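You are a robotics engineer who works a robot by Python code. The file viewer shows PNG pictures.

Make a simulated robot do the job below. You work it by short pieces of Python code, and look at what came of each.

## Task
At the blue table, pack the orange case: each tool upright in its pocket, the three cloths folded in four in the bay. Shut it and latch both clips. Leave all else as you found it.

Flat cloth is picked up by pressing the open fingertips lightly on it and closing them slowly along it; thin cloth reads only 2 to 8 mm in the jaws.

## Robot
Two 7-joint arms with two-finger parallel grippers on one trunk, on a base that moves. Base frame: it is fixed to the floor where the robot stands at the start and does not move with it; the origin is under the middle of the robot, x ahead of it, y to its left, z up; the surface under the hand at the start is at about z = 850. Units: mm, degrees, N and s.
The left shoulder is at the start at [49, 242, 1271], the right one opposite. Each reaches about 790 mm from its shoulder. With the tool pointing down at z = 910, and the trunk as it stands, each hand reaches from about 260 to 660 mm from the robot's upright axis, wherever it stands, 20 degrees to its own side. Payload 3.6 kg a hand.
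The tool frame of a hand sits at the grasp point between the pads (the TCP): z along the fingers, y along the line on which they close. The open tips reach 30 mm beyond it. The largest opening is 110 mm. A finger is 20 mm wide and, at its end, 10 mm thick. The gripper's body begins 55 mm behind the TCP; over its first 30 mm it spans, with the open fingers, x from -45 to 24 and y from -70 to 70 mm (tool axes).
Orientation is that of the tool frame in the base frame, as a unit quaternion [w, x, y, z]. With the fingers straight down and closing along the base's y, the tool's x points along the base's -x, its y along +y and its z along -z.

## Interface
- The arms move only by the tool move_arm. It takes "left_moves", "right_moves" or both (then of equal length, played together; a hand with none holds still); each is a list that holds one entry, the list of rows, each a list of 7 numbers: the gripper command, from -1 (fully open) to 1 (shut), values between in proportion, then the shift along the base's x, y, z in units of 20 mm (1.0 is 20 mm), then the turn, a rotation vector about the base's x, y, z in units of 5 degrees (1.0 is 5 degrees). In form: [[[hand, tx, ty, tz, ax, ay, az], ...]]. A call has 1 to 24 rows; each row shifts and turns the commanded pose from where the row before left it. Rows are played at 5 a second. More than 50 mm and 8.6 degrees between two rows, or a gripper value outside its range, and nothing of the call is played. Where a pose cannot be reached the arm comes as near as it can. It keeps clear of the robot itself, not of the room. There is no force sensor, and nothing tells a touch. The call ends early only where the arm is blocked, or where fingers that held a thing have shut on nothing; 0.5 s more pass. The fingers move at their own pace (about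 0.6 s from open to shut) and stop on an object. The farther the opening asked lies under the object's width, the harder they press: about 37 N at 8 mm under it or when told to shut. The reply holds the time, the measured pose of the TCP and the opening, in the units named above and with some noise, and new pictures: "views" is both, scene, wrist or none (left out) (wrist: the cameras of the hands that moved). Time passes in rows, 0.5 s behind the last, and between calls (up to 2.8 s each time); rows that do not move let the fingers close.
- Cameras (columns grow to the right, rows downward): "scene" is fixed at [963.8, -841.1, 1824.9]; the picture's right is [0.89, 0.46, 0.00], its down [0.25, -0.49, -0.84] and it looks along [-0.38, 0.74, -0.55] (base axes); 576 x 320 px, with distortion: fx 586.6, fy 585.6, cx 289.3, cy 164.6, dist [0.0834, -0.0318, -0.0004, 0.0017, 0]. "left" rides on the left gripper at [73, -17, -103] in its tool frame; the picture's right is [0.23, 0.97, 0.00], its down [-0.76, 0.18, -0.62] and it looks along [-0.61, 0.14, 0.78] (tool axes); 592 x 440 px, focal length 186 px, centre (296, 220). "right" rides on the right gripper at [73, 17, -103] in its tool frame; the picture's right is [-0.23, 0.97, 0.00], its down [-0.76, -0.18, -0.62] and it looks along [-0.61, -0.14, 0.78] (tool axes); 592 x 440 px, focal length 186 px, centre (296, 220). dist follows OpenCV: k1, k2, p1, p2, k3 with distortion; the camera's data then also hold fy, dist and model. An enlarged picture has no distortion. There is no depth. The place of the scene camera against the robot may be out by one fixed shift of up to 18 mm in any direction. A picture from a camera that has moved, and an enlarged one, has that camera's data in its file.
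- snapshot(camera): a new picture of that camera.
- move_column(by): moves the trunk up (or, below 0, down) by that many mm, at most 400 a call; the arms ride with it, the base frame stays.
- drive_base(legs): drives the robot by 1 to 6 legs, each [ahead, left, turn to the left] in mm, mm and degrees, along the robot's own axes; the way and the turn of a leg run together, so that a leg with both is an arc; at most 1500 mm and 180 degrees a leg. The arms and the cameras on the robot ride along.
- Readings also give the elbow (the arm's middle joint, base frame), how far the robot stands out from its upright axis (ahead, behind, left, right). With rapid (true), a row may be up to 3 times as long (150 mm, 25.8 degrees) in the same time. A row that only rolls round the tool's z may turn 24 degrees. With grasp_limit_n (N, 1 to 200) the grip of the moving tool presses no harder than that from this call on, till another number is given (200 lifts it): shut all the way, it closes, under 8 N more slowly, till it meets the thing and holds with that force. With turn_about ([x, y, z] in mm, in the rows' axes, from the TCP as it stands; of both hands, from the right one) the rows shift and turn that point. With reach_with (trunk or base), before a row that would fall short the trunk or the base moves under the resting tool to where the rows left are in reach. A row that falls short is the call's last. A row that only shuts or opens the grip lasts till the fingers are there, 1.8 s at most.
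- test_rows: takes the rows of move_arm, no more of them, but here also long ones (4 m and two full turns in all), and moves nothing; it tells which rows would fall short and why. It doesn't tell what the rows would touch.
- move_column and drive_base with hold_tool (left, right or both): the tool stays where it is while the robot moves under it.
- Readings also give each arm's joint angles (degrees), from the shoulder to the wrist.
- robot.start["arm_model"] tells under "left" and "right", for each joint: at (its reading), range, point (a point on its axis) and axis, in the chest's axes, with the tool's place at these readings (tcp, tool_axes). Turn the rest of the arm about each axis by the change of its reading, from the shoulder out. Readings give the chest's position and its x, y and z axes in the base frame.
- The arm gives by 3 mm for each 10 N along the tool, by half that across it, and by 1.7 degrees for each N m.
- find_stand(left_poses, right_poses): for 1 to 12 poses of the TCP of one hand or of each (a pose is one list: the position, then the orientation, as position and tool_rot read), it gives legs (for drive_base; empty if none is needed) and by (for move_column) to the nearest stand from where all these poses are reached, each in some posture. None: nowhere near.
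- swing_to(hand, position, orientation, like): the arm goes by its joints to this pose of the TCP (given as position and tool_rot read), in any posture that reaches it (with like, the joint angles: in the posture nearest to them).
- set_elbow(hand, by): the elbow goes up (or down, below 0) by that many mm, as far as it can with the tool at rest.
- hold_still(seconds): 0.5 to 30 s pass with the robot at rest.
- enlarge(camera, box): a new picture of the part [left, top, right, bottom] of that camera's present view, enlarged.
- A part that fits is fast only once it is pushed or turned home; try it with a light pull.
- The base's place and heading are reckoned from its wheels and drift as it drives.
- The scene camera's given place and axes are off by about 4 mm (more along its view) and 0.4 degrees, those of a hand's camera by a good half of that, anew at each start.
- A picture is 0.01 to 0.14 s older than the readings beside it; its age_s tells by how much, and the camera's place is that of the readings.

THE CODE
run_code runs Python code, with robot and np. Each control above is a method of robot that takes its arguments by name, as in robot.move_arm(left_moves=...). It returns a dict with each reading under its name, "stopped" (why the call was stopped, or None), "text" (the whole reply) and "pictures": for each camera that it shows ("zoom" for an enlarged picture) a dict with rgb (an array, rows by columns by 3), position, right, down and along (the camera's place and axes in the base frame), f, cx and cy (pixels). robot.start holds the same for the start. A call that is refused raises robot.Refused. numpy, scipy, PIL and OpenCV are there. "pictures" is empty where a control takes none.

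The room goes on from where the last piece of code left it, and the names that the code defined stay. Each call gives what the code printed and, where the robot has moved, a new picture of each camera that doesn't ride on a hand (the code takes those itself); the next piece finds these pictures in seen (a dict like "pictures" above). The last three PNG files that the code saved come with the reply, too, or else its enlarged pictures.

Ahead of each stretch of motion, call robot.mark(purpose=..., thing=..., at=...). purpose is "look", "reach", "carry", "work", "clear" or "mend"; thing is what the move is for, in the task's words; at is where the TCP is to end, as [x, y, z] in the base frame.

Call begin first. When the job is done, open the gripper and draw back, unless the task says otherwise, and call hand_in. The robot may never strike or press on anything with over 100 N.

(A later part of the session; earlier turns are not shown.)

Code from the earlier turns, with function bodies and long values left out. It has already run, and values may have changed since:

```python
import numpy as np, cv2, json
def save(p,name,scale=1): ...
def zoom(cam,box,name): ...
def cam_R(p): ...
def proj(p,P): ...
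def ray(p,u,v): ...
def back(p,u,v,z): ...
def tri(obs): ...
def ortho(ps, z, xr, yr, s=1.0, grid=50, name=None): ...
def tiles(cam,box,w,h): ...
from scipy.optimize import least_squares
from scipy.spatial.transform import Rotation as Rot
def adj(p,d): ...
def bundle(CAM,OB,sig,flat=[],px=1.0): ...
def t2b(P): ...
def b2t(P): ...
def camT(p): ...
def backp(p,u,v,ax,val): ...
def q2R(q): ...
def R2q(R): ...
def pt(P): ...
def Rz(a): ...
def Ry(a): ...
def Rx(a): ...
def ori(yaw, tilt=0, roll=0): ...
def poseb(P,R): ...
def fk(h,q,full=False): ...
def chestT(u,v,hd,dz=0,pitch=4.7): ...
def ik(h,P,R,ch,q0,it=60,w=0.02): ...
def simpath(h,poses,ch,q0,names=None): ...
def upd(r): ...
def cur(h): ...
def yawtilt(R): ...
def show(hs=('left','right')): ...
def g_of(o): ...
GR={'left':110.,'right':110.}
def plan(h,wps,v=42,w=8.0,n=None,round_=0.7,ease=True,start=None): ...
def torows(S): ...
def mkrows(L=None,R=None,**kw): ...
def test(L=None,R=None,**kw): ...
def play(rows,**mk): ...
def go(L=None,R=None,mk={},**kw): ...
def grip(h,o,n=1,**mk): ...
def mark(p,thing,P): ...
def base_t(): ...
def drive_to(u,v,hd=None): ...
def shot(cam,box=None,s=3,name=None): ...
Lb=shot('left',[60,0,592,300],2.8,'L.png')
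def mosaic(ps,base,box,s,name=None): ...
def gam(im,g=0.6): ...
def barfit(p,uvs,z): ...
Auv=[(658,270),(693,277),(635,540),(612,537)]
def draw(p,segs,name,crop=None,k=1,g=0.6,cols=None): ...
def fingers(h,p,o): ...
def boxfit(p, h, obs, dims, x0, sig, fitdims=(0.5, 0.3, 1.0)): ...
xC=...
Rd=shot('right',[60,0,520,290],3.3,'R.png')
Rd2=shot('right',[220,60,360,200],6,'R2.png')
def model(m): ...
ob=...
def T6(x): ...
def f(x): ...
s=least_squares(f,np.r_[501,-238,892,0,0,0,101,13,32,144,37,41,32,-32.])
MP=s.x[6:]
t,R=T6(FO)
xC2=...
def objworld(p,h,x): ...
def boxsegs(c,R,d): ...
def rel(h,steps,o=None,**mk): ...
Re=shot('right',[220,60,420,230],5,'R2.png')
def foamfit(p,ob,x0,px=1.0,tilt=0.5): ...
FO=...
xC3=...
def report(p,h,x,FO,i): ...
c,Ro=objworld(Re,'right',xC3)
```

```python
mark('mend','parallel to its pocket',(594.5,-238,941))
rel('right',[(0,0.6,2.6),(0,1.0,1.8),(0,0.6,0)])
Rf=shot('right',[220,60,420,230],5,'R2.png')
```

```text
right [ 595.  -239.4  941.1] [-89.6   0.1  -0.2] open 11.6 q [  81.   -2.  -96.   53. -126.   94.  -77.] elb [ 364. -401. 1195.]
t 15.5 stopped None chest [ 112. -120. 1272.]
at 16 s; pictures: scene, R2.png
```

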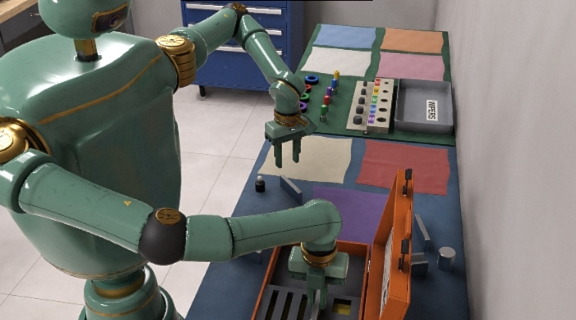

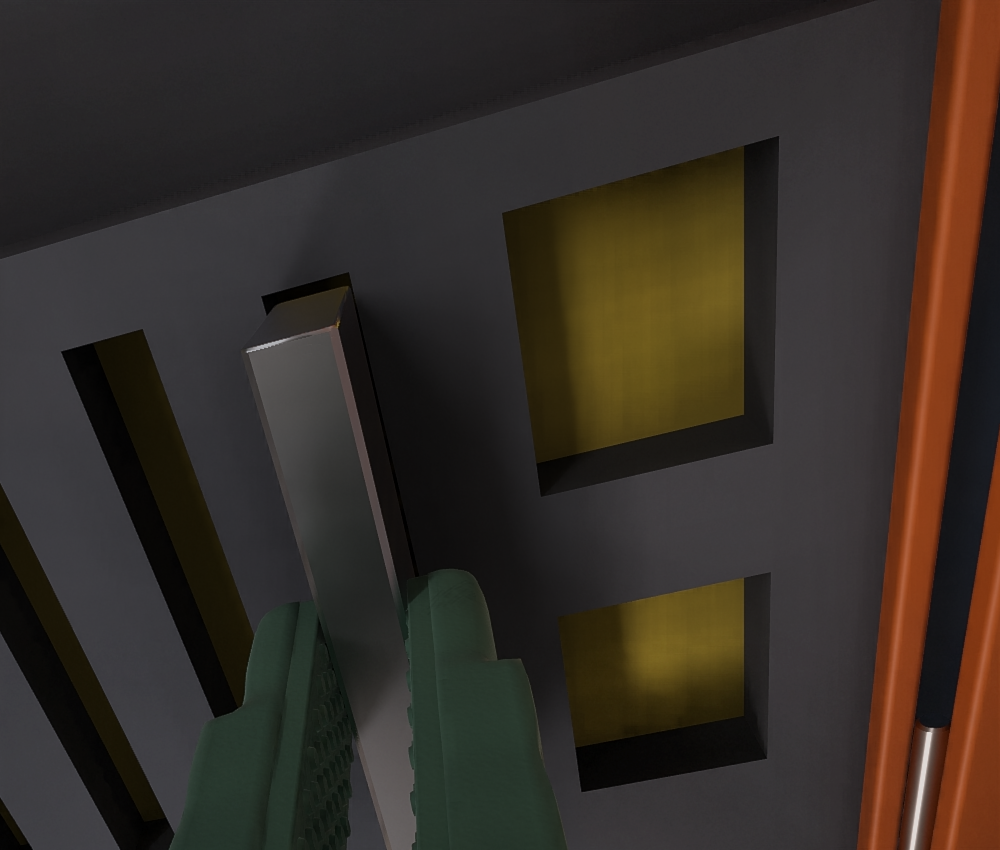

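```python
rel('right',[(-0.2,0.9,0.5),(-0.1,0.8,0.2)])
Rf=shot('right',[220,60,420,230],5,'R2.png')
```

```text
right [ 594.6 -237.2  941.2] [-89.5  -0.   -0.2] open 11.6 q [  81.   -3.  -96.   53. -126.   94.  -77.] elb [ 364. -400. 1195.]
t 16.3 stopped None chest [ 112. -121. 1272.]
at 16 s; pictures: scene, R2.png
```

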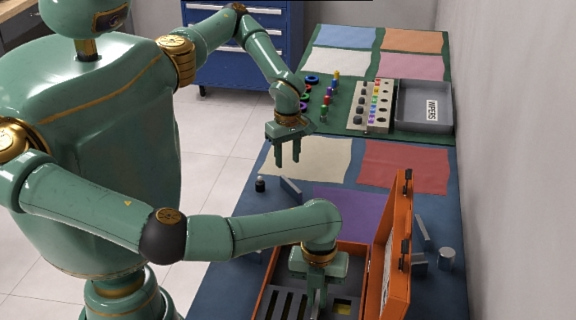

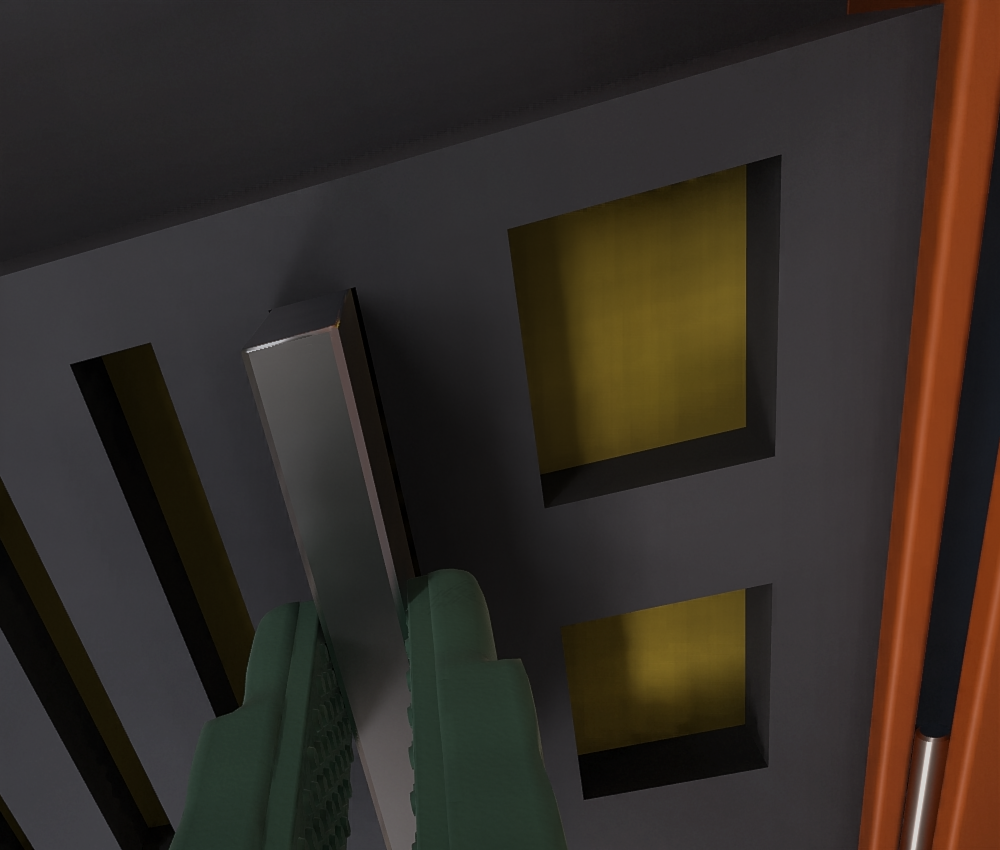

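```python
rel('right',[(0,-0.9,-1.2,0.9,0,0),(0,-0.9,-1.4,0.9,0,0),(0,-0.5,-1.6,0.5,0,0),(0,0,-2)])
Rf=shot('right',[220,60,420,230],5,'R2.png')
```

```text
right [ 594.3 -239.2  935.7] [-89.4  -1.9   0. ] open 11.6 q [  80.   -1.  -94.   54. -125.   92.  -78.] elb [ 362. -406. 1190.]
t 17.3 stopped None chest [ 112. -121. 1272.]
at 17 s; pictures: scene, R2.png
```

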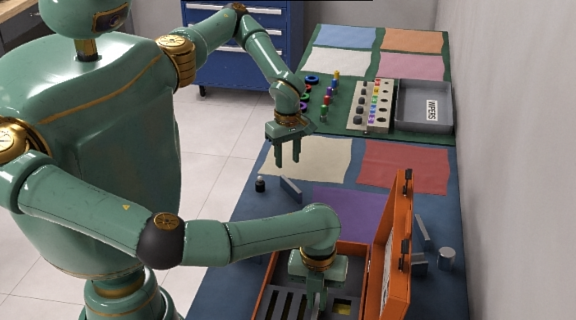

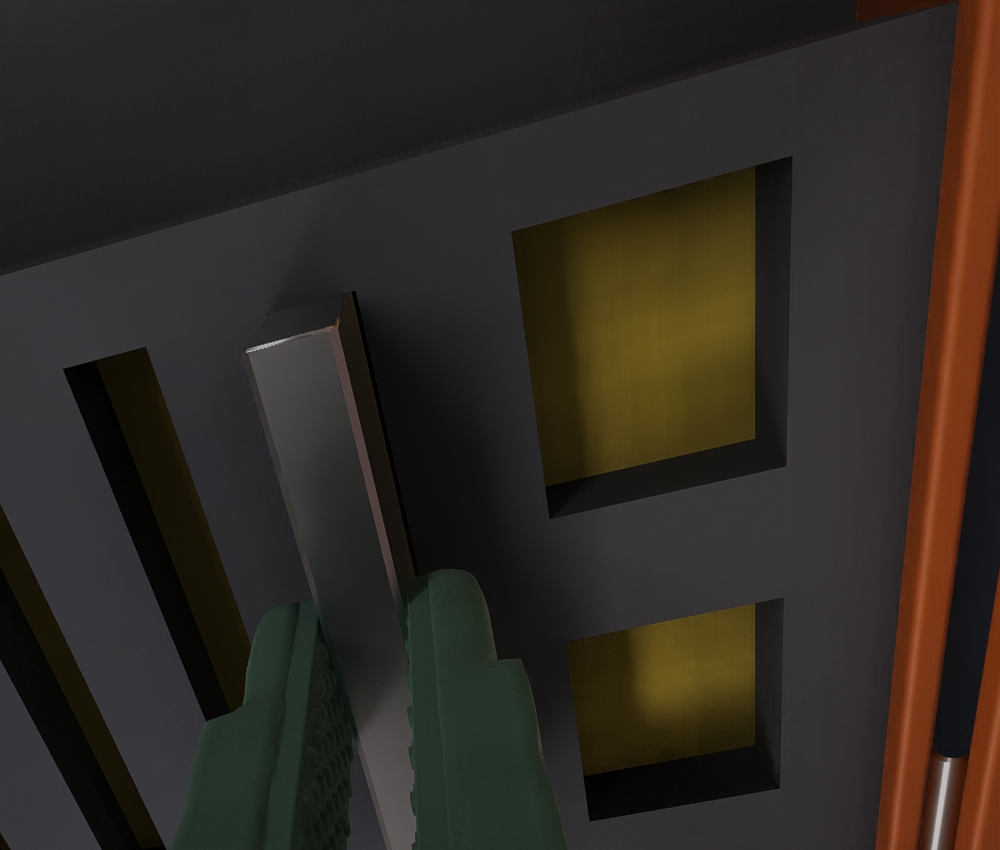

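```python
mark('carry','parallel to its pocket',(594.4,-239.5,924))
rel('right',[(0,-0.2,-3),(0,-0.1,-4),(0,0,-3),(0,0,-2)])
Rf=shot('right',[220,60,420,230],5,'R2.png')
```

```text
right [ 594.  -239.9  927.6] [-89.4  -2.7  -0. ] open 11.6 q [  79.   -2.  -94.   53. -125.   90.  -78.] elb [ 360. -406. 1185.]
t 18.5 stopped None chest [ 111. -120. 1272.]
at 18 s; pictures: scene, R2.png
```

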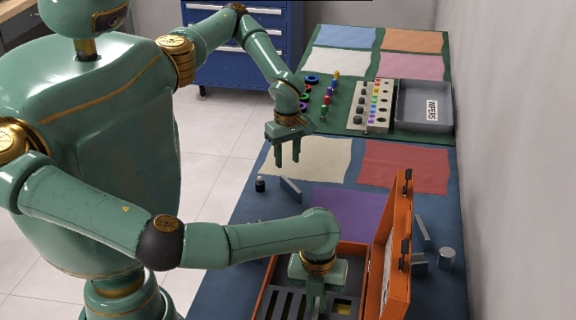

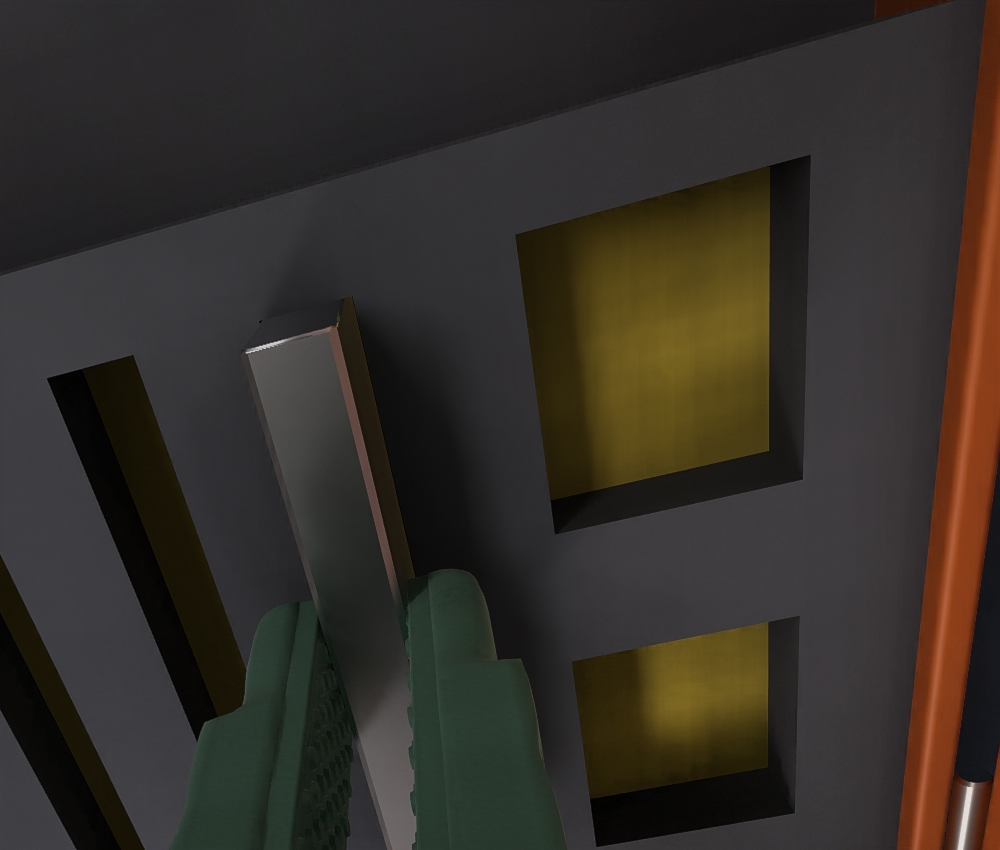

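```python
FO=foamfit(Rf,dict(s3nl=(47,378),s3fl=(134,355),s4fl=(352,296),q1nl=(515,235),q1fl=(811,154),q1fr=(803,479),q1nr=(556,534),q2nl=(572,661),q2fl=(800,615),q2fr=(795,812),q2nr=(596,847)),FO)
t,R=T6(FO);M=model(MP)
for k,uv in (('q1fr',(770,451)),('q2fr',(768,767))):
    ds=np.linspace(5,30,251); e=[np.linalg.norm(proj(Rf,t+R@(M[k]-[0,0,d]))[0]-uv) for d in ds]; print(k,ds[np.argmin(e)],min(e))
report(Rf,'right',xC3,FO,3)
```

```text
foam [ 4.9997e+02 -2.4119e+02  8.9165e+02 -4.1000e-01 -2.0000e-01  7.7000e-01] res 1.8
q1fr 14.8 1.3908531023230444
q2fr 15.5 0.1943779519326401
bottom ends rel slot [array([ -0.45,  50.73, -12.86]), array([  0.13, -48.77, -13.67])] slot half 50.4513842088306
at 18 s; pictures: none, as the robot has not moved
```

```python
wR=[((594.3,-239.5,985),None,26,25),((470,-130,1010),ori(-45),36),((392,-57,980),ori(-22),36)]
GRs=dict(GR)
test(R=wR)
mark('clear','parallel',(594,-239,985))
rel('right',[(0,0,2,0,0,0,22),(0,0,1.5,0,0,0,22),(0,0,0,0,0,0,22)])
Rg=shot('right',[220,60,420,230],5,'R2.png')
mark('reach','second parallel (tool)',(392,-57,904))
go(R=wR)
Rh=shot('right',[100,20,500,300],3.5,'R.png')
```

```text
13 rows: every row is in reach
right [ 594.1 -238.8  926.6] [-89.4  -2.2   0.1] open 21.6 q [  79.   -2.  -94.   53. -125.   91.  -78.] elb [ 361. -404. 1185.]
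t 19.1 stopped None chest [ 112. -120. 1272.]
right [391.7 -56.9 980.4] [-22.1   0.   -0.1] open 35.6 q [  87.  -14. -102.   93. -127.   96.  -95.] elb [ 372. -341. 1225.]
t 22.1 stopped None chest [ 112. -120. 1272.]
at 22 s; pictures: scene, R2.png, R.png
```

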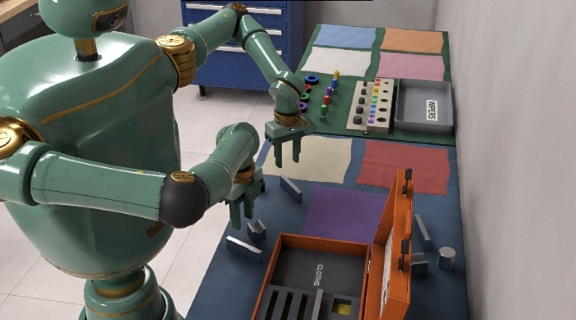

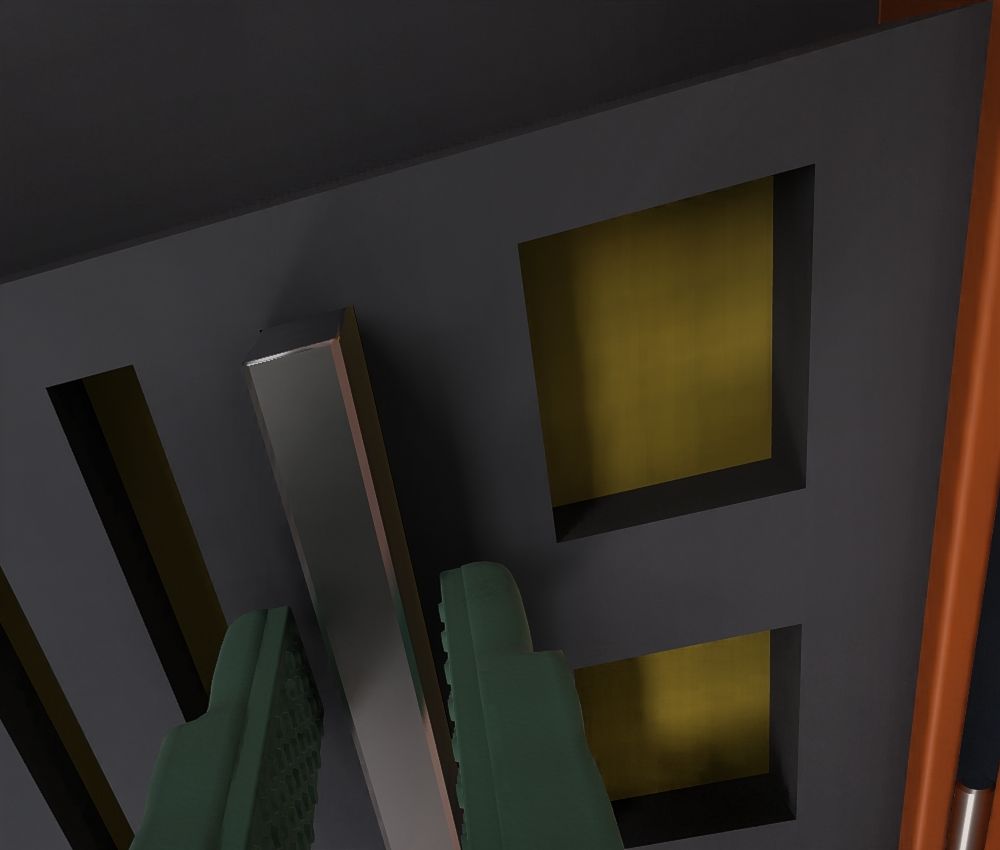

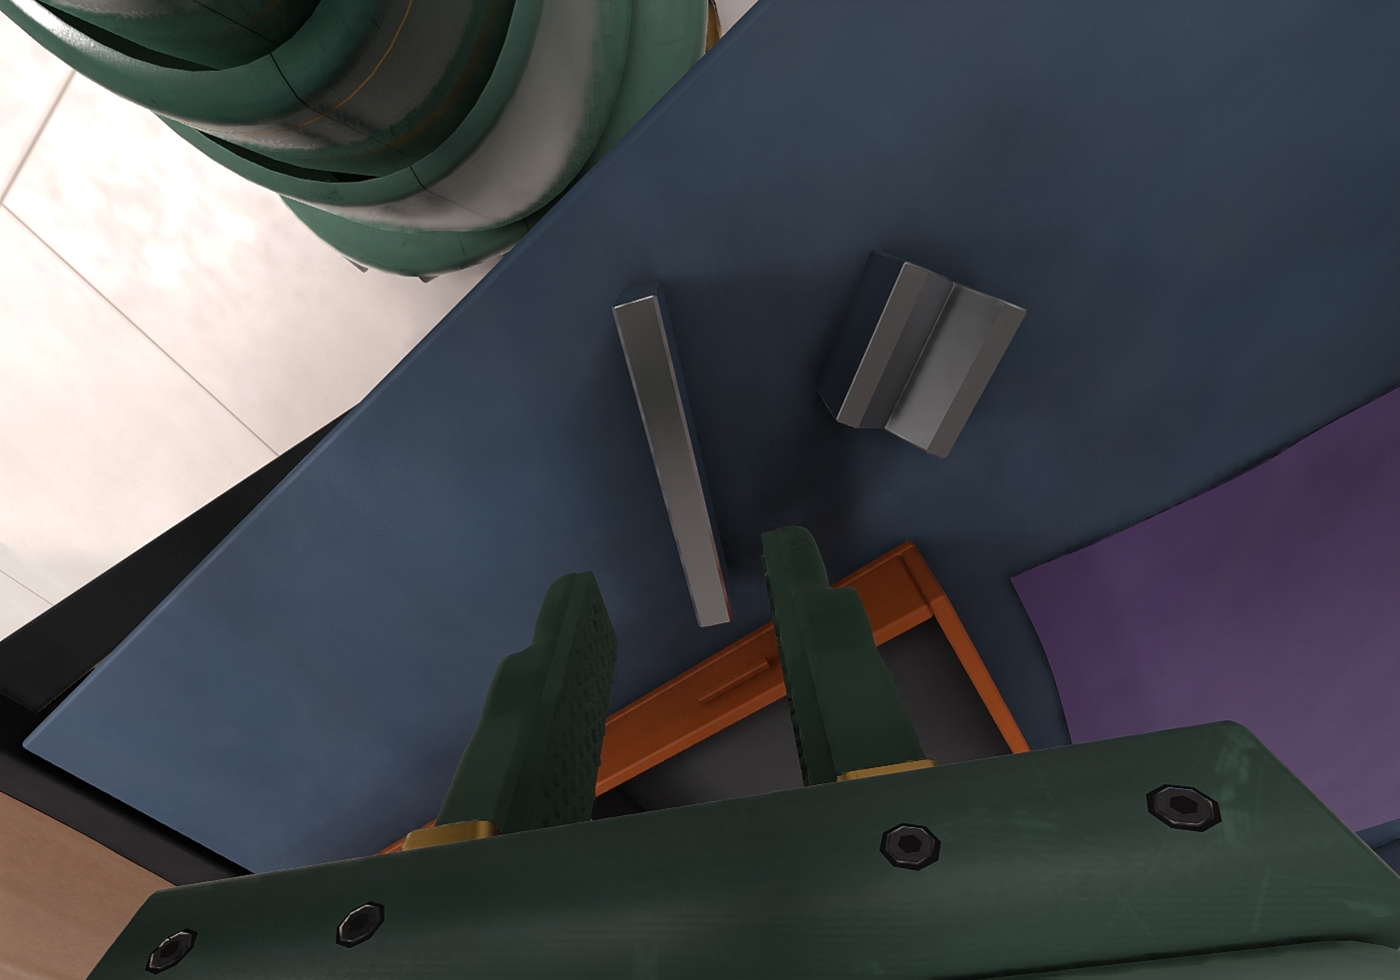

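```python
def barpose(p,uvs,L=99.5):
    z=888
    for i in range(3):
        P=np.array([back(p,*uv,z) for uv in uvs]); a=(P[0]+P[1])/2; b=(P[2]+P[3])/2; l=np.linalg.norm(a-b)
        z=p['position'][2]-(p['position'][2]-z)*L/l
    d=a-b; c=(a+b)/2; ang=np.degrees(np.arctan2(d[1],d[0])); print('bar',c.round(1),'yaw',round((ang+360)%360-180,1),'w',np.linalg.norm(P[0]-P[1]).round(1),np.linalg.norm(P[2]-P[3]).round(1))
    return c,(ang+360)%360-180
c,y=barpose(Rh,[(612,309),(657,295),(731,622),(699,627)])
V1R=[back(Rh,*uv,c[2]).round(1) for uv in [(905,261),(1026,309),(946,458),(836,421)]]; print(V1R,[np.linalg.norm(V1R[i]-V1R[i-1]).round(1) for i in range(4)])
R_=ori(y); P=c-R_@np.array([0,1.5,0]); P[2]=np.clip(c[2],887,891)+14.8; print(P)
mark('reach','second parallel (tool)',P)
go(R=[((P[0],P[1],945),R_,32,25),(P,None,28,18)])
grip('right',0)
Ri=shot('right',[220,60,420,260],5,'R2.png')
```

```text
bar [389.3 -57.5 890.4] yaw -21.8 w 12.1 11.3
[array([375. ,  21. , 890.4]), array([402.6,  42.2, 890.4]), array([427. ,  11.3, 890.4]), array([399.1, -10.3, 890.4])] [np.float64(39.5), np.float64(34.8), np.float64(39.4), np.float64(35.3)]
[388.77587189 -58.86175582 905.15851706]
right [388.8 -58.6 904.9] [-22.1  -0.2  -0.2] open 29.6 q [  78.  -15. -109.   87. -132.   90.  -94.] elb [ 361. -334. 1176.]
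t 23.6 stopped None chest [ 112. -120. 1272.]
right [389.  -59.1 904.9] [-22.1   0.2   0.1] open 11.6 q [  78.  -14. -109.   87. -133.   90.  -94.] elb [ 361. -336. 1176.]
t 24.6 stopped None chest [ 112. -120. 1272.]
at 25 s; pictures: scene, R2.png
```

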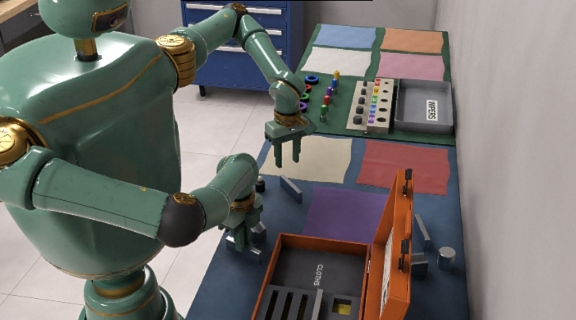

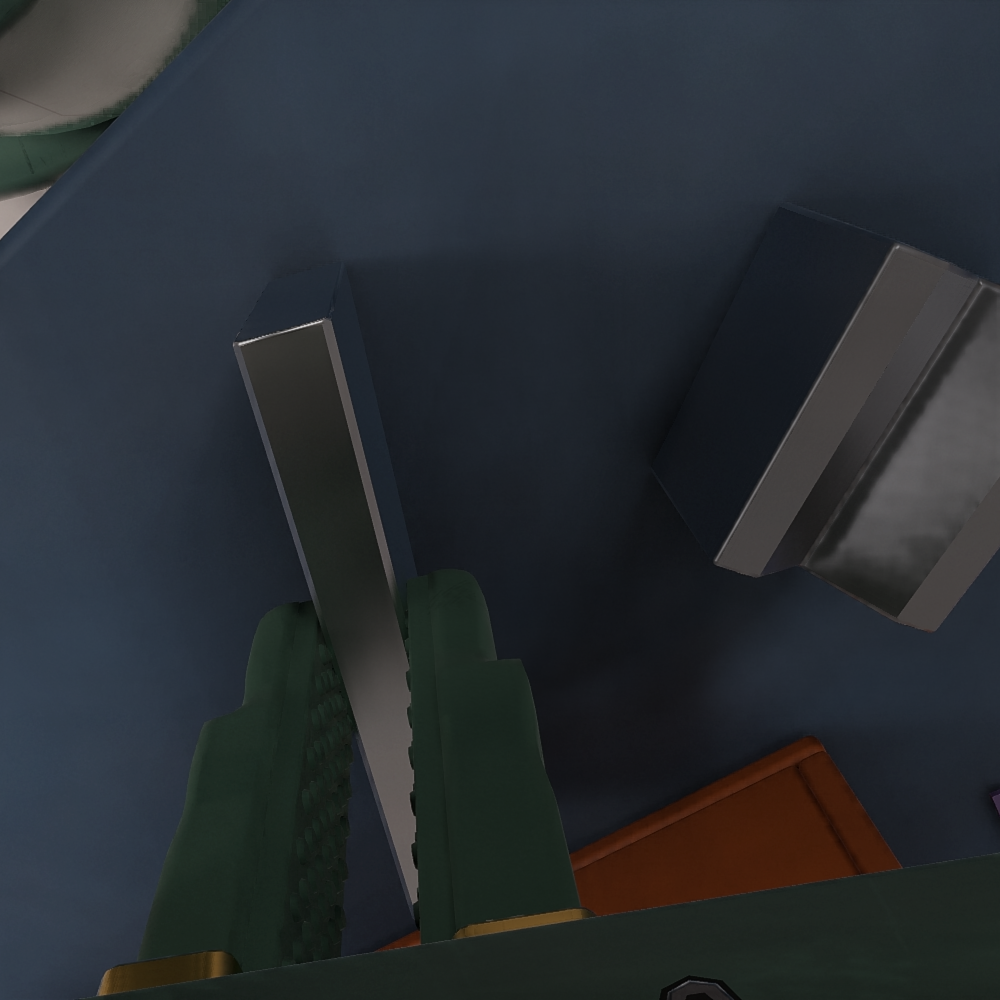

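```python
BD=np.array([99.5,11.7,35])
xB=boxfit(Ri,'right',[(1,-1,-1,233,344),(1,1,-1,330,318),(1,-1,1,267,282),(1,1,1,344,262)],BD,np.array([0,1.8,32,0.4,0,-0.4]),np.array([3,3,1,.3,.4,.2]),(0.01,0.1,0.1))
def bar_tcp(x,FO,i,side,gap,hz,tilt):
    # side=+1: camera end toward +v.  lower near corner `gap` from the slot's end and hz above the foam
    t,R=T6(FO); Ro=R@ori(-90*side,tilt)
    corner=t+R@np.array([32*i,side*(MP[0]/2-gap),hz])
    c=corner-Ro@np.array([x[6]/2,0,x[8]/2]); to,Rl=T6(x); Rt=Ro@Rl.T
    return c-Rt@to,Rt
P,R_=bar_tcp(xB,FO,2,1,2.0,4,3); print(P,yawtilt(R_))
wR=[((391,-60,990),None,0,30),((480,-160,1010),ori(-65),0),((P[0],P[1],995),R_,0,30),(P,None,0,16)]
mark('carry','second parallel to its pocket',(P[0],P[1],926))
go(R=wR)
Rj=shot('right',[200,60,470,260],5,'R2.png')
```

```text
fit [ 1.72  0.82 31.67 -0.28  0.28 -0.38 99.5  11.68 35.02] res 2.2
[ 563.0874969  -240.16290006  947.68117577] [-89.6   3.7  -0.1]
right [ 562.8 -240.6  947.4] [-89.3   3.2  -0.1] open 11.6 q [  82.    2.  -97.   67. -130.   97.  -70.] elb [ 360. -428. 1200.]
t 29.4 stopped None chest [ 112. -120. 1272.]
at 29 s; pictures: scene, R2.png
```

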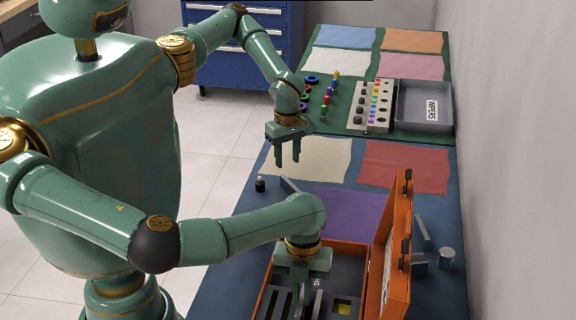

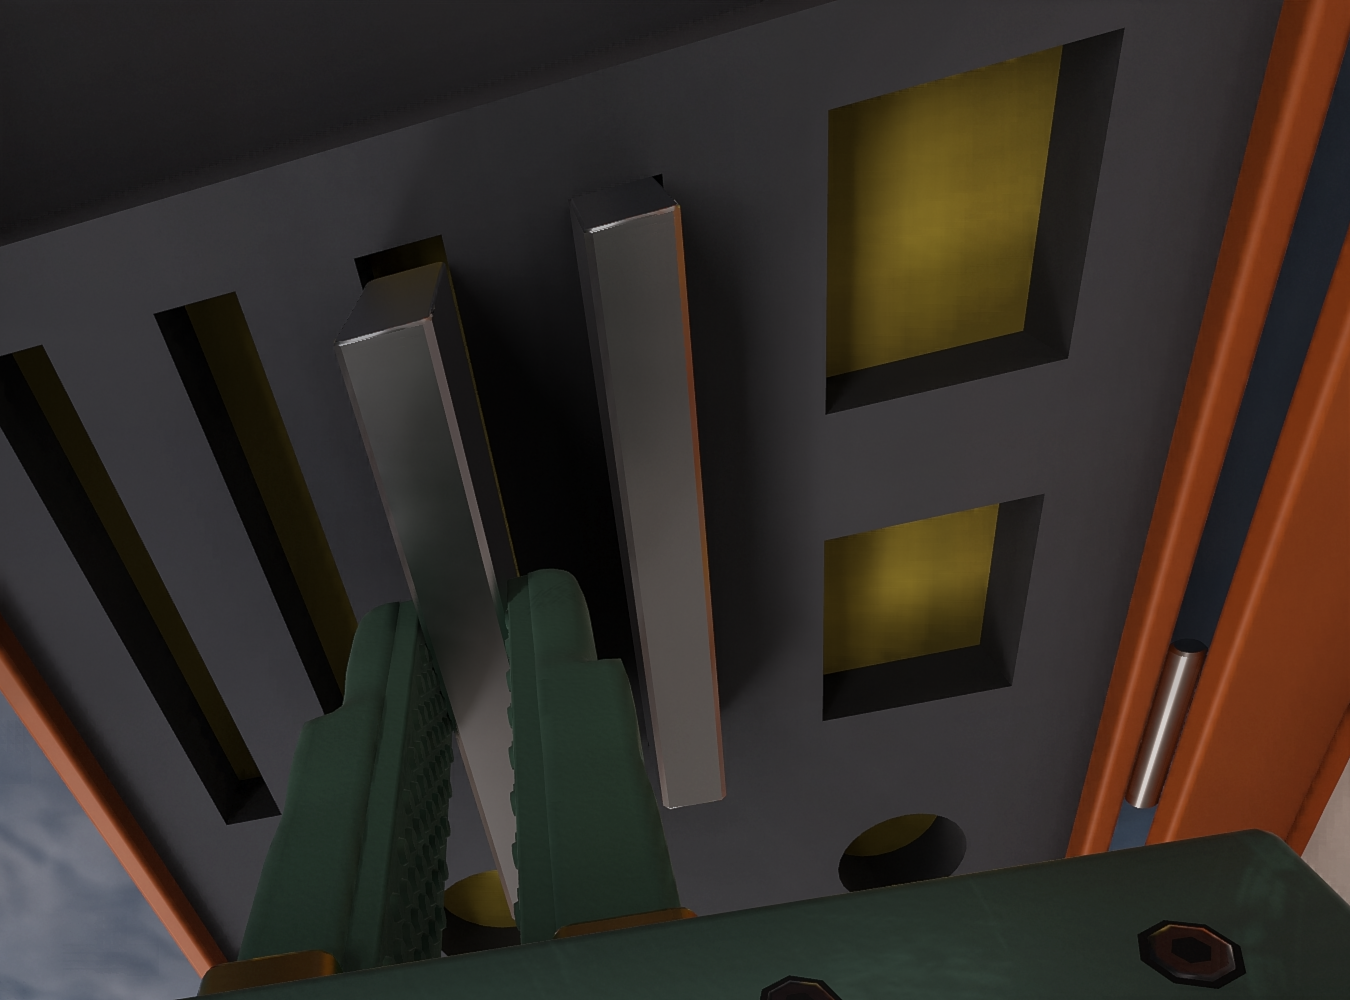

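```python
FO=foamfit(Rj,dict(s1fl=(42,345),s1fr=(281,815),s1nr=(226,825),s2nl=(153,313),s2fl=(236,291),s3nl=(354,259),s3fl=(442,235),s4fl=(662,174),q1nl=(828,110),q1fl=(1124,28),q1fr=(1068,357),q1nr=(826,414),q2nl=(824,541),q2fl=(1044,493),q2fr=(1011,686),q2nr=(823,720)),FO)
xB=boxfit(Rj,'right',[(1,-1,-1,337,345),(1,1,-1,434,317),(1,-1,1,368,283),(1,1,1,445,261)],BD,np.r_[xB[:3],0.2,0.2,-0.4],np.array([3,3,.5,.4,.4,.2]),(0.01,0.1,0.1))
report(Rj,'right',xB,FO,2)
t,R=T6(FO)
# seated bar
def f(z): 
    P=np.array([back(Rj,*uv,z) for uv in [(585,234),(681,205),(726,798),(664,809)]]); return (P-t)@R
for z in (909,911,913): print(z,f(z).round(1).tolist())
c,Ro=objworld(Rj,'right',xB)
M=model(MP); sl=lambda n:[t+R@M[n+k] for k in ('nl','fl','fr','nr','nl')]
draw(Rj,boxsegs(c,Ro,xB[6:])+[sl('s3')],'R2.png',[300,200,620,950],2,0.5,cols=[(255,0,0)]*6+[(0,255,0)])
```

```text
foam [ 4.9995e+02 -2.4052e+02  8.9179e+02 -5.5000e-01  1.5000e-01  7.3000e-01] res 1.4
fit [ 1.67  2.14 31.62 -0.36  0.42 -0.43 99.5  11.69 35.01] res 1.3
bottom ends rel slot [array([ 0.6 , 47.85,  4.7 ]), array([  1.35, -51.58,   8.54])] slot half 50.4513842088306
909 [[89.7, 49.2, 17.9], [102.0, 49.5, 18.0], [101.8, -53.9, 17.0], [89.5, -53.8, 16.9]]
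911 [[89.5, 49.6, 19.9], [101.7, 49.9, 20.0], [101.5, -52.0, 19.0], [89.4, -52.0, 19.0]]
913 [[89.4, 50.0, 21.9], [101.4, 50.3, 22.0], [101.2, -50.1, 21.0], [89.2, -50.1, 21.0]]
at 29 s; pictures: R2.png
```

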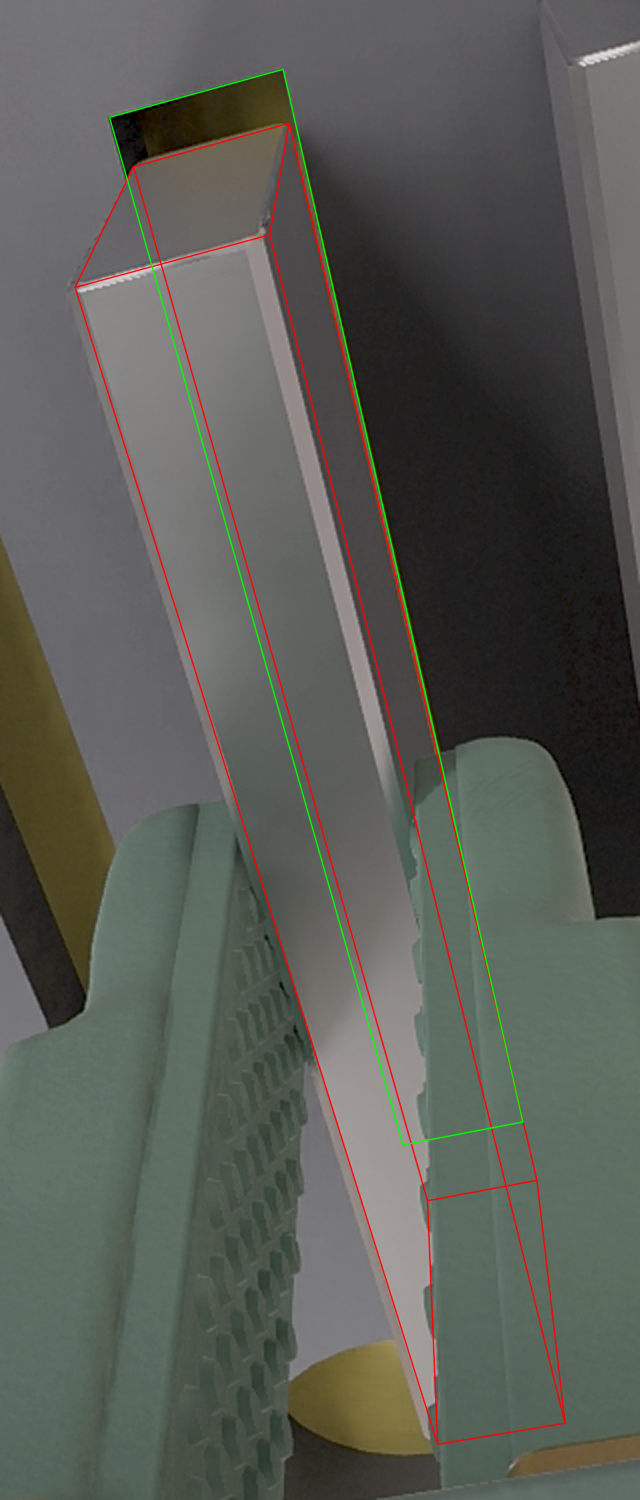

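```python
def dip(h,side,du,dyaw,hz,gap,tilt):
    st=[(du,0,-hz*0.4,0,0,dyaw),(0,0,-hz*0.6),(0,0,-2.8),(0,side*(gap+0.5)*0.6,0),(0,side*(gap+0.5)*0.4,0)]
    a=np.radians(tilt)
    for k in range(2): st.append((0,-side*(50*a+0.4)/2,-50*a/2-1.0,side*tilt/2,0,0))
    st.append((0,0,-2))
    return rel(h,st)
dip('right',1,-0.7,-0.25,4.7,2.5,2.4)
Rk=shot('right',[200,60,470,260],4,'R2.png')
```

```text
right [ 562.6 -239.4  933.5] [-89.7   0.9  -0. ] open 11.6 q [  80.    3.  -96.   66. -130.   94.  -69.] elb [ 357. -430. 1189.]
t 31.5 stopped None chest [ 112. -120. 1272.]
at 31 s; pictures: scene, R2.png
```

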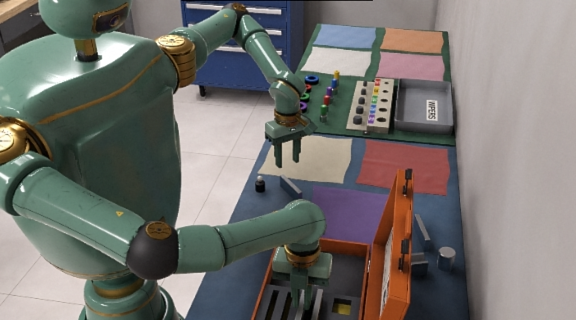

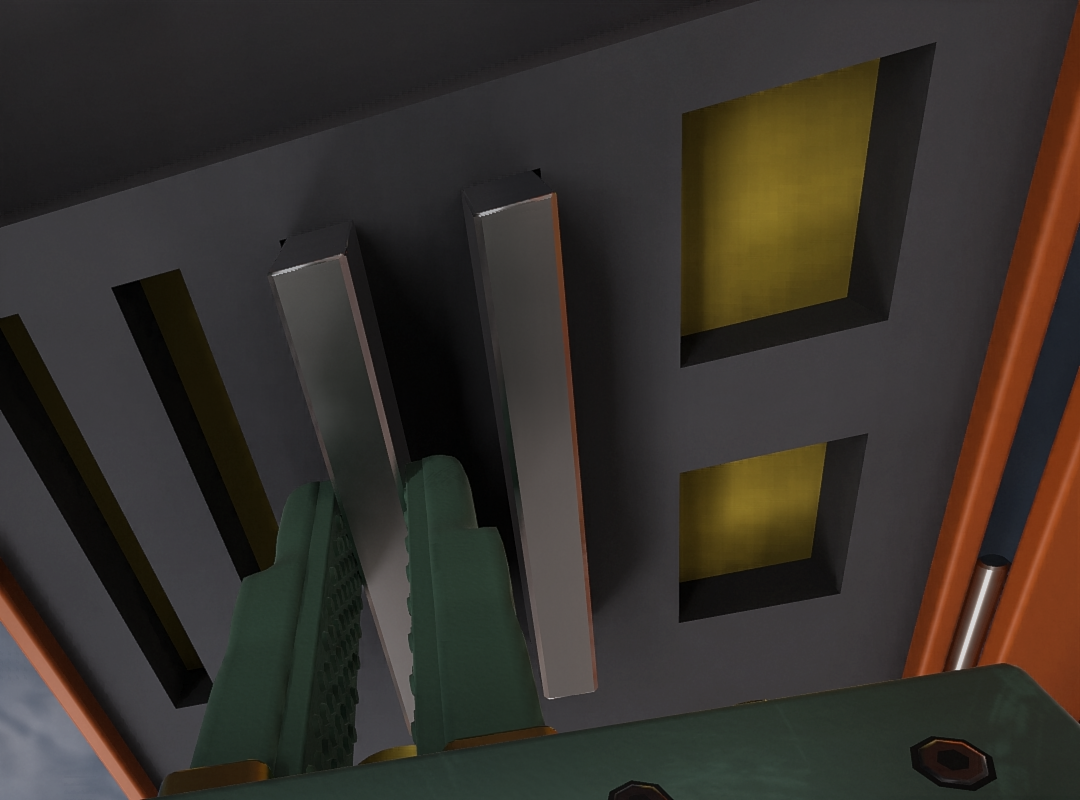

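```python
r=rel('right',[(0,-0.1,-3),(0,0,-3),(0,0,-2.5)])
zs=cur('right')[0][2]
assert zs<929
mark('clear','second parallel',(562,-239,985))
rel('right',[(0,0,1,0,0,0,21),(0,0,0.5,0,0,0,21),(0,0,0,0,0,0,21)])
c,y=barpose(Lb,Auv,100); y=y%360
R_=ori(y); P=c.copy(); P[2]=c[2]+15; PA=P; print(P)
Pc=cur('right')[0]
wR=[((Pc[0],Pc[1],990),None,21,25),((450,-380,1040),ori(-90),40),((330,-500,1050),ori(-90),50)]
wL=[((P[0],P[1],945),R_,34,10),(P,None,28,8)]
mark('reach','third parallel (tool)',P)
go(wL,wR)
grip('left',0)
Lc=shot('left',[170,60,380,260],5,'L2.png')
```

```text
right [ 562.3 -240.1  928.6] [-89.7   0.5   0.1] open 11.6 q [  80.    3.  -96.   66. -130.   93.  -69.] elb [ 355. -431. 1186.]
t 32.3 stopped None chest [ 111. -120. 1272.]
right [ 561.9 -239.8  926.7] [-89.7   0.9  -0. ] open 21.6 q [  80.    3.  -96.   66. -130.   93.  -69.] elb [ 356. -428. 1185.]
t 33.0 stopped None chest [ 111. -120. 1272.]
bar [458.6 212.2 886.5] yaw 132.7 w 11.5 10.2
[458.55109524 212.15009673 901.45776433]
left [459.2 211.9 901.4] [132.9   0.3   0.3] open 28.4 q [  82.   90. -116.  124. -133.   69.   -9.] elb [ 308.  399. 1252.]
right [ 330.3 -499.5 1050.5] [-90.1   0.1  -0.2] open 50.4 q [  93.   73.  -94.  131. -127.  104.  -80.] elb [  97. -669. 1264.]
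t 36.2 stopped None chest [ 112. -120. 1272.]
left [458.9 211.7 901.4] [1.329e+02 3.000e-01 1.000e-01] open 11.6 q [  82.   90. -116.  124. -133.   69.   -9.] elb [ 308.  399. 1252.]
t 37.0 stopped None chest [ 112. -120. 1272.]
at 37 s; pictures: scene, L2.png
```

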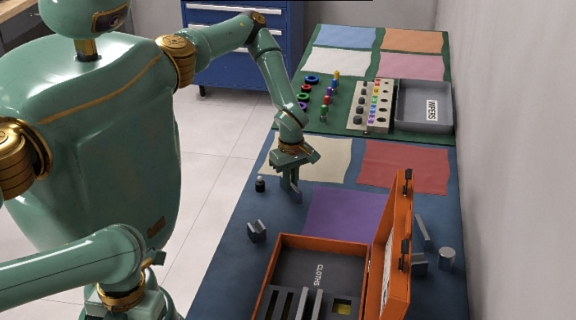

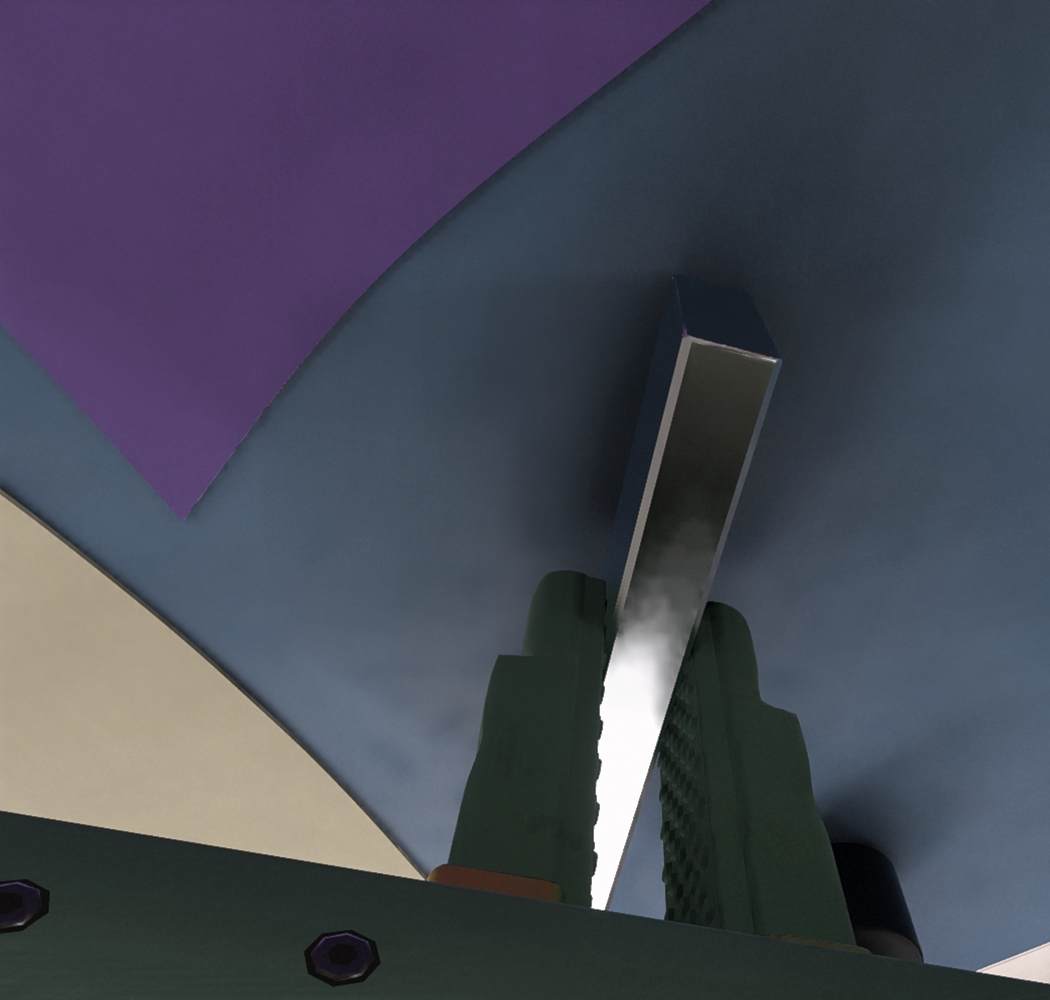

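```python
BD=np.array([100,11.8,35.8])
def edgefit(p,h,obs,edges,dims,x0,sig,sd=(0.01,0.1,0.1)):
    # obs: corners; edges: (cornerA,cornerB,u,v) a pixel on that edge
    Pt,Rt=p['tcp'][h]
    def f(x):
        Ro=Rot.from_rotvec(np.radians(x[3:6])).as_matrix(); r=[]
        W=lambda s:proj(p,Pt+Rt@(x[:3]+Ro@(np.array(s)*x[6:9]/2)))[0]
        for sx,sy,sz,u,v in obs: r+=list((W((sx,sy,sz))-(u,v))/1.5)
        for a,b,u,v in edges:
            A,B=W(a),W(b); d=(B-A)/np.linalg.norm(B-A); r.append(((u-A[0])*d[1]-(v-A[1])*d[0])/1.0)
        n=len(r); f.n=n
        return np.array(r+list((x[:6]-x0)/sig)+list((x[6:9]-dims)/sd))
    s=least_squares(f,np.r_[x0,dims]); print('fit',s.x.round(2),'res',np.abs(s.fun[:f.n]*1.5).max().round(1)); return s.x
xA=edgefit(Lc,'left',[(1,-1,-1,684,334),(1,1,-1,783,359),(1,-1,1,674,276)],[((1,1,-1),(-1,1,-1),607,908)],BD,np.array([0,0,32,0,0,0.]),np.array([3,3,1,.4,.4,.5]))
FOL=FO.copy(); FOL[:3]+=(3,0,-1)
P,R_=bar_tcp(xA,FOL,1,-1,2.0,10,3); print(P,yawtilt(R_))
wL=[((461,210,985),None,0,30),((500,20,1020),ori(110),0),((P[0],P[1],1000),R_,0,35),(P,None,0,16)]
test(L=wL)
mark('carry','third parallel to its pocket',(P[0],P[1],926))
go(L=wL)
Ld=shot('left',[110,40,420,260],4.5,'L2.png')
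```

```text
fit [ 4.800e-01 -9.000e-02  3.196e+01 -1.000e-01  2.200e-01  6.100e-01
  1.000e+02  1.180e+01  3.580e+01] res 0.7
[ 534.95822194 -240.29612026  953.13674319] [91.3  2.7  0. ]
20 rows: every row is in reach
left [ 534.7 -240.2  953.4] [91.3  2.8 -0.2] open 11.6 q [  89.    6. -105.   78. -120.   91.  -27.] elb [ 499.   26. 1228.]
t 41.9 stopped None chest [ 112. -121. 1270.]
at 42 s; pictures: scene, L2.png
```

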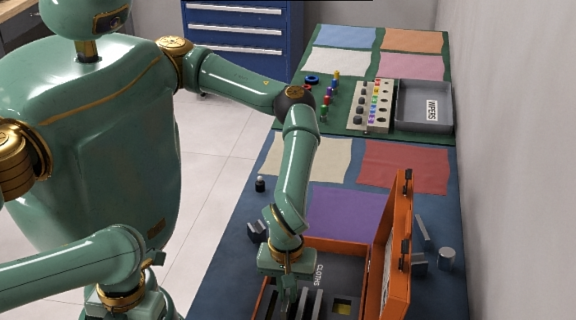

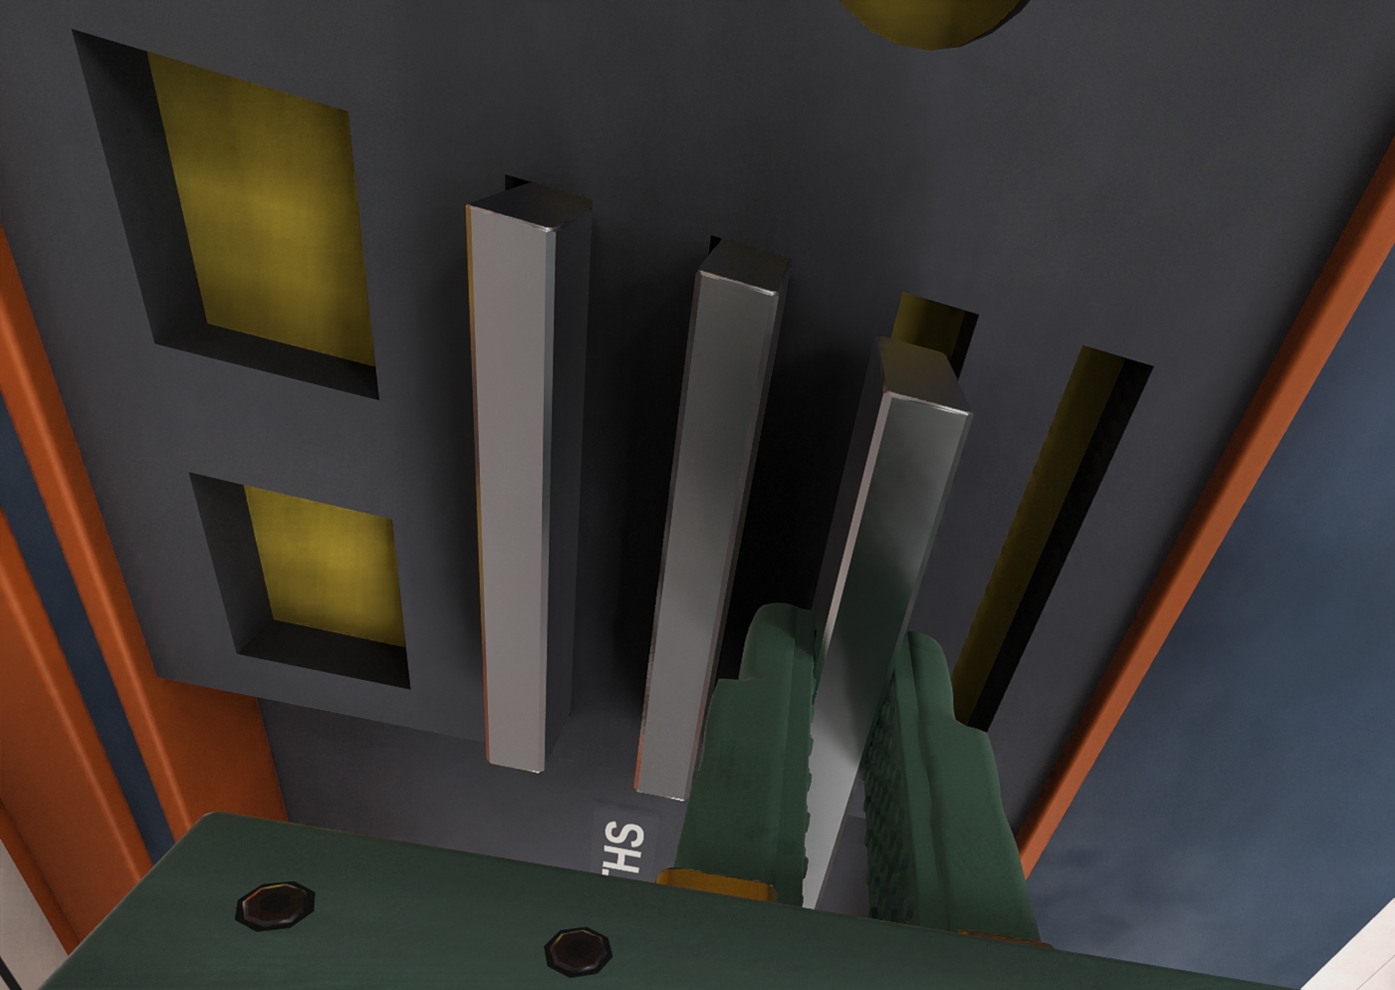

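```python
FOL=foamfit(Ld,dict(q2fr=(72,29),q2nr=(349,111),q2nl=(379,400),q2fl=(154,344),q1fr=(189,472),q1nr=(393,519),q1nl=(410,689),q1fl=(237,654),s4fr=(505,175),s3fr=(711,236),s2fr=(902,292),s2nr=(979,314),s1fr=(1083,346),s1nr=(1153,366)),FOL)
xA=edgefit(Ld,'left',[(1,-1,-1,885,390),(1,1,-1,974,413),(1,-1,1,876,337),(1,1,1,945,354)],[((1,1,-1),(-1,1,-1),816,907)],BD,xA[:6],np.array([3,3,.5,.4,.4,.5]))
report(Ld,'left',xA,FOL,1)
t,R=T6(FOL)
def tops(p,FO,uvs,zs):
    t,R=T6(FO)
    for z in zs:
        P=[]
        for uv in uvs:
            d=ray(p,*uv)@R; o=(p['position']-t)@R; P.append(o+d*(z-o[2])/d[2])
        print(z,np.round(P,1)[:,:2].tolist())
tops(Ld,FOL,[(466,205),(555,230),(545,773),(487,764)],(20,21,22))
tops(Ld,FOL,[(696,271),(778,292),(687,801),(635,791)],(20,21,22))
c,Ro=objworld(Ld,'left',xA)
draw(Ld,boxsegs(c,Ro,xA[6:])+[[t+R@M['s2'+k] for k in ('nl','fl','fr','nr','nl')]],'L2.png',[740,260,1040,950],2,0.5,cols=[(255,0,0)]*6+[(0,255,0)])
```

```text
foam [ 4.9933e+02 -2.4384e+02  8.9171e+02 -2.0000e-01  2.9000e-01  5.3000e-01] res 2.3
fit [  0.77  -0.2   31.93   0.11   0.53   0.46 100.    11.79  35.81] res 1.7
bottom ends rel slot [array([  3.97, -45.14,   9.88]), array([ 3.39, 54.77, 14.26])] slot half 50.4513842088306
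20 [[101.7, -48.9], [89.6, -48.9], [89.7, 51.7], [101.9, 52.4]]
21 [[101.3, -49.1], [89.4, -49.1], [89.4, 50.8], [101.6, 51.5]]
22 [[101.0, -49.3], [89.1, -49.3], [89.1, 49.9], [101.2, 50.6]]
20 [[69.8, -48.9], [57.8, -49.2], [58.6, 51.8], [70.2, 51.8]]
21 [[69.6, -49.0], [57.8, -49.3], [58.6, 50.9], [70.0, 50.9]]
22 [[69.5, -49.2], [57.7, -49.5], [58.5, 50.0], [69.9, 50.0]]
at 42 s; pictures: L2.png
```

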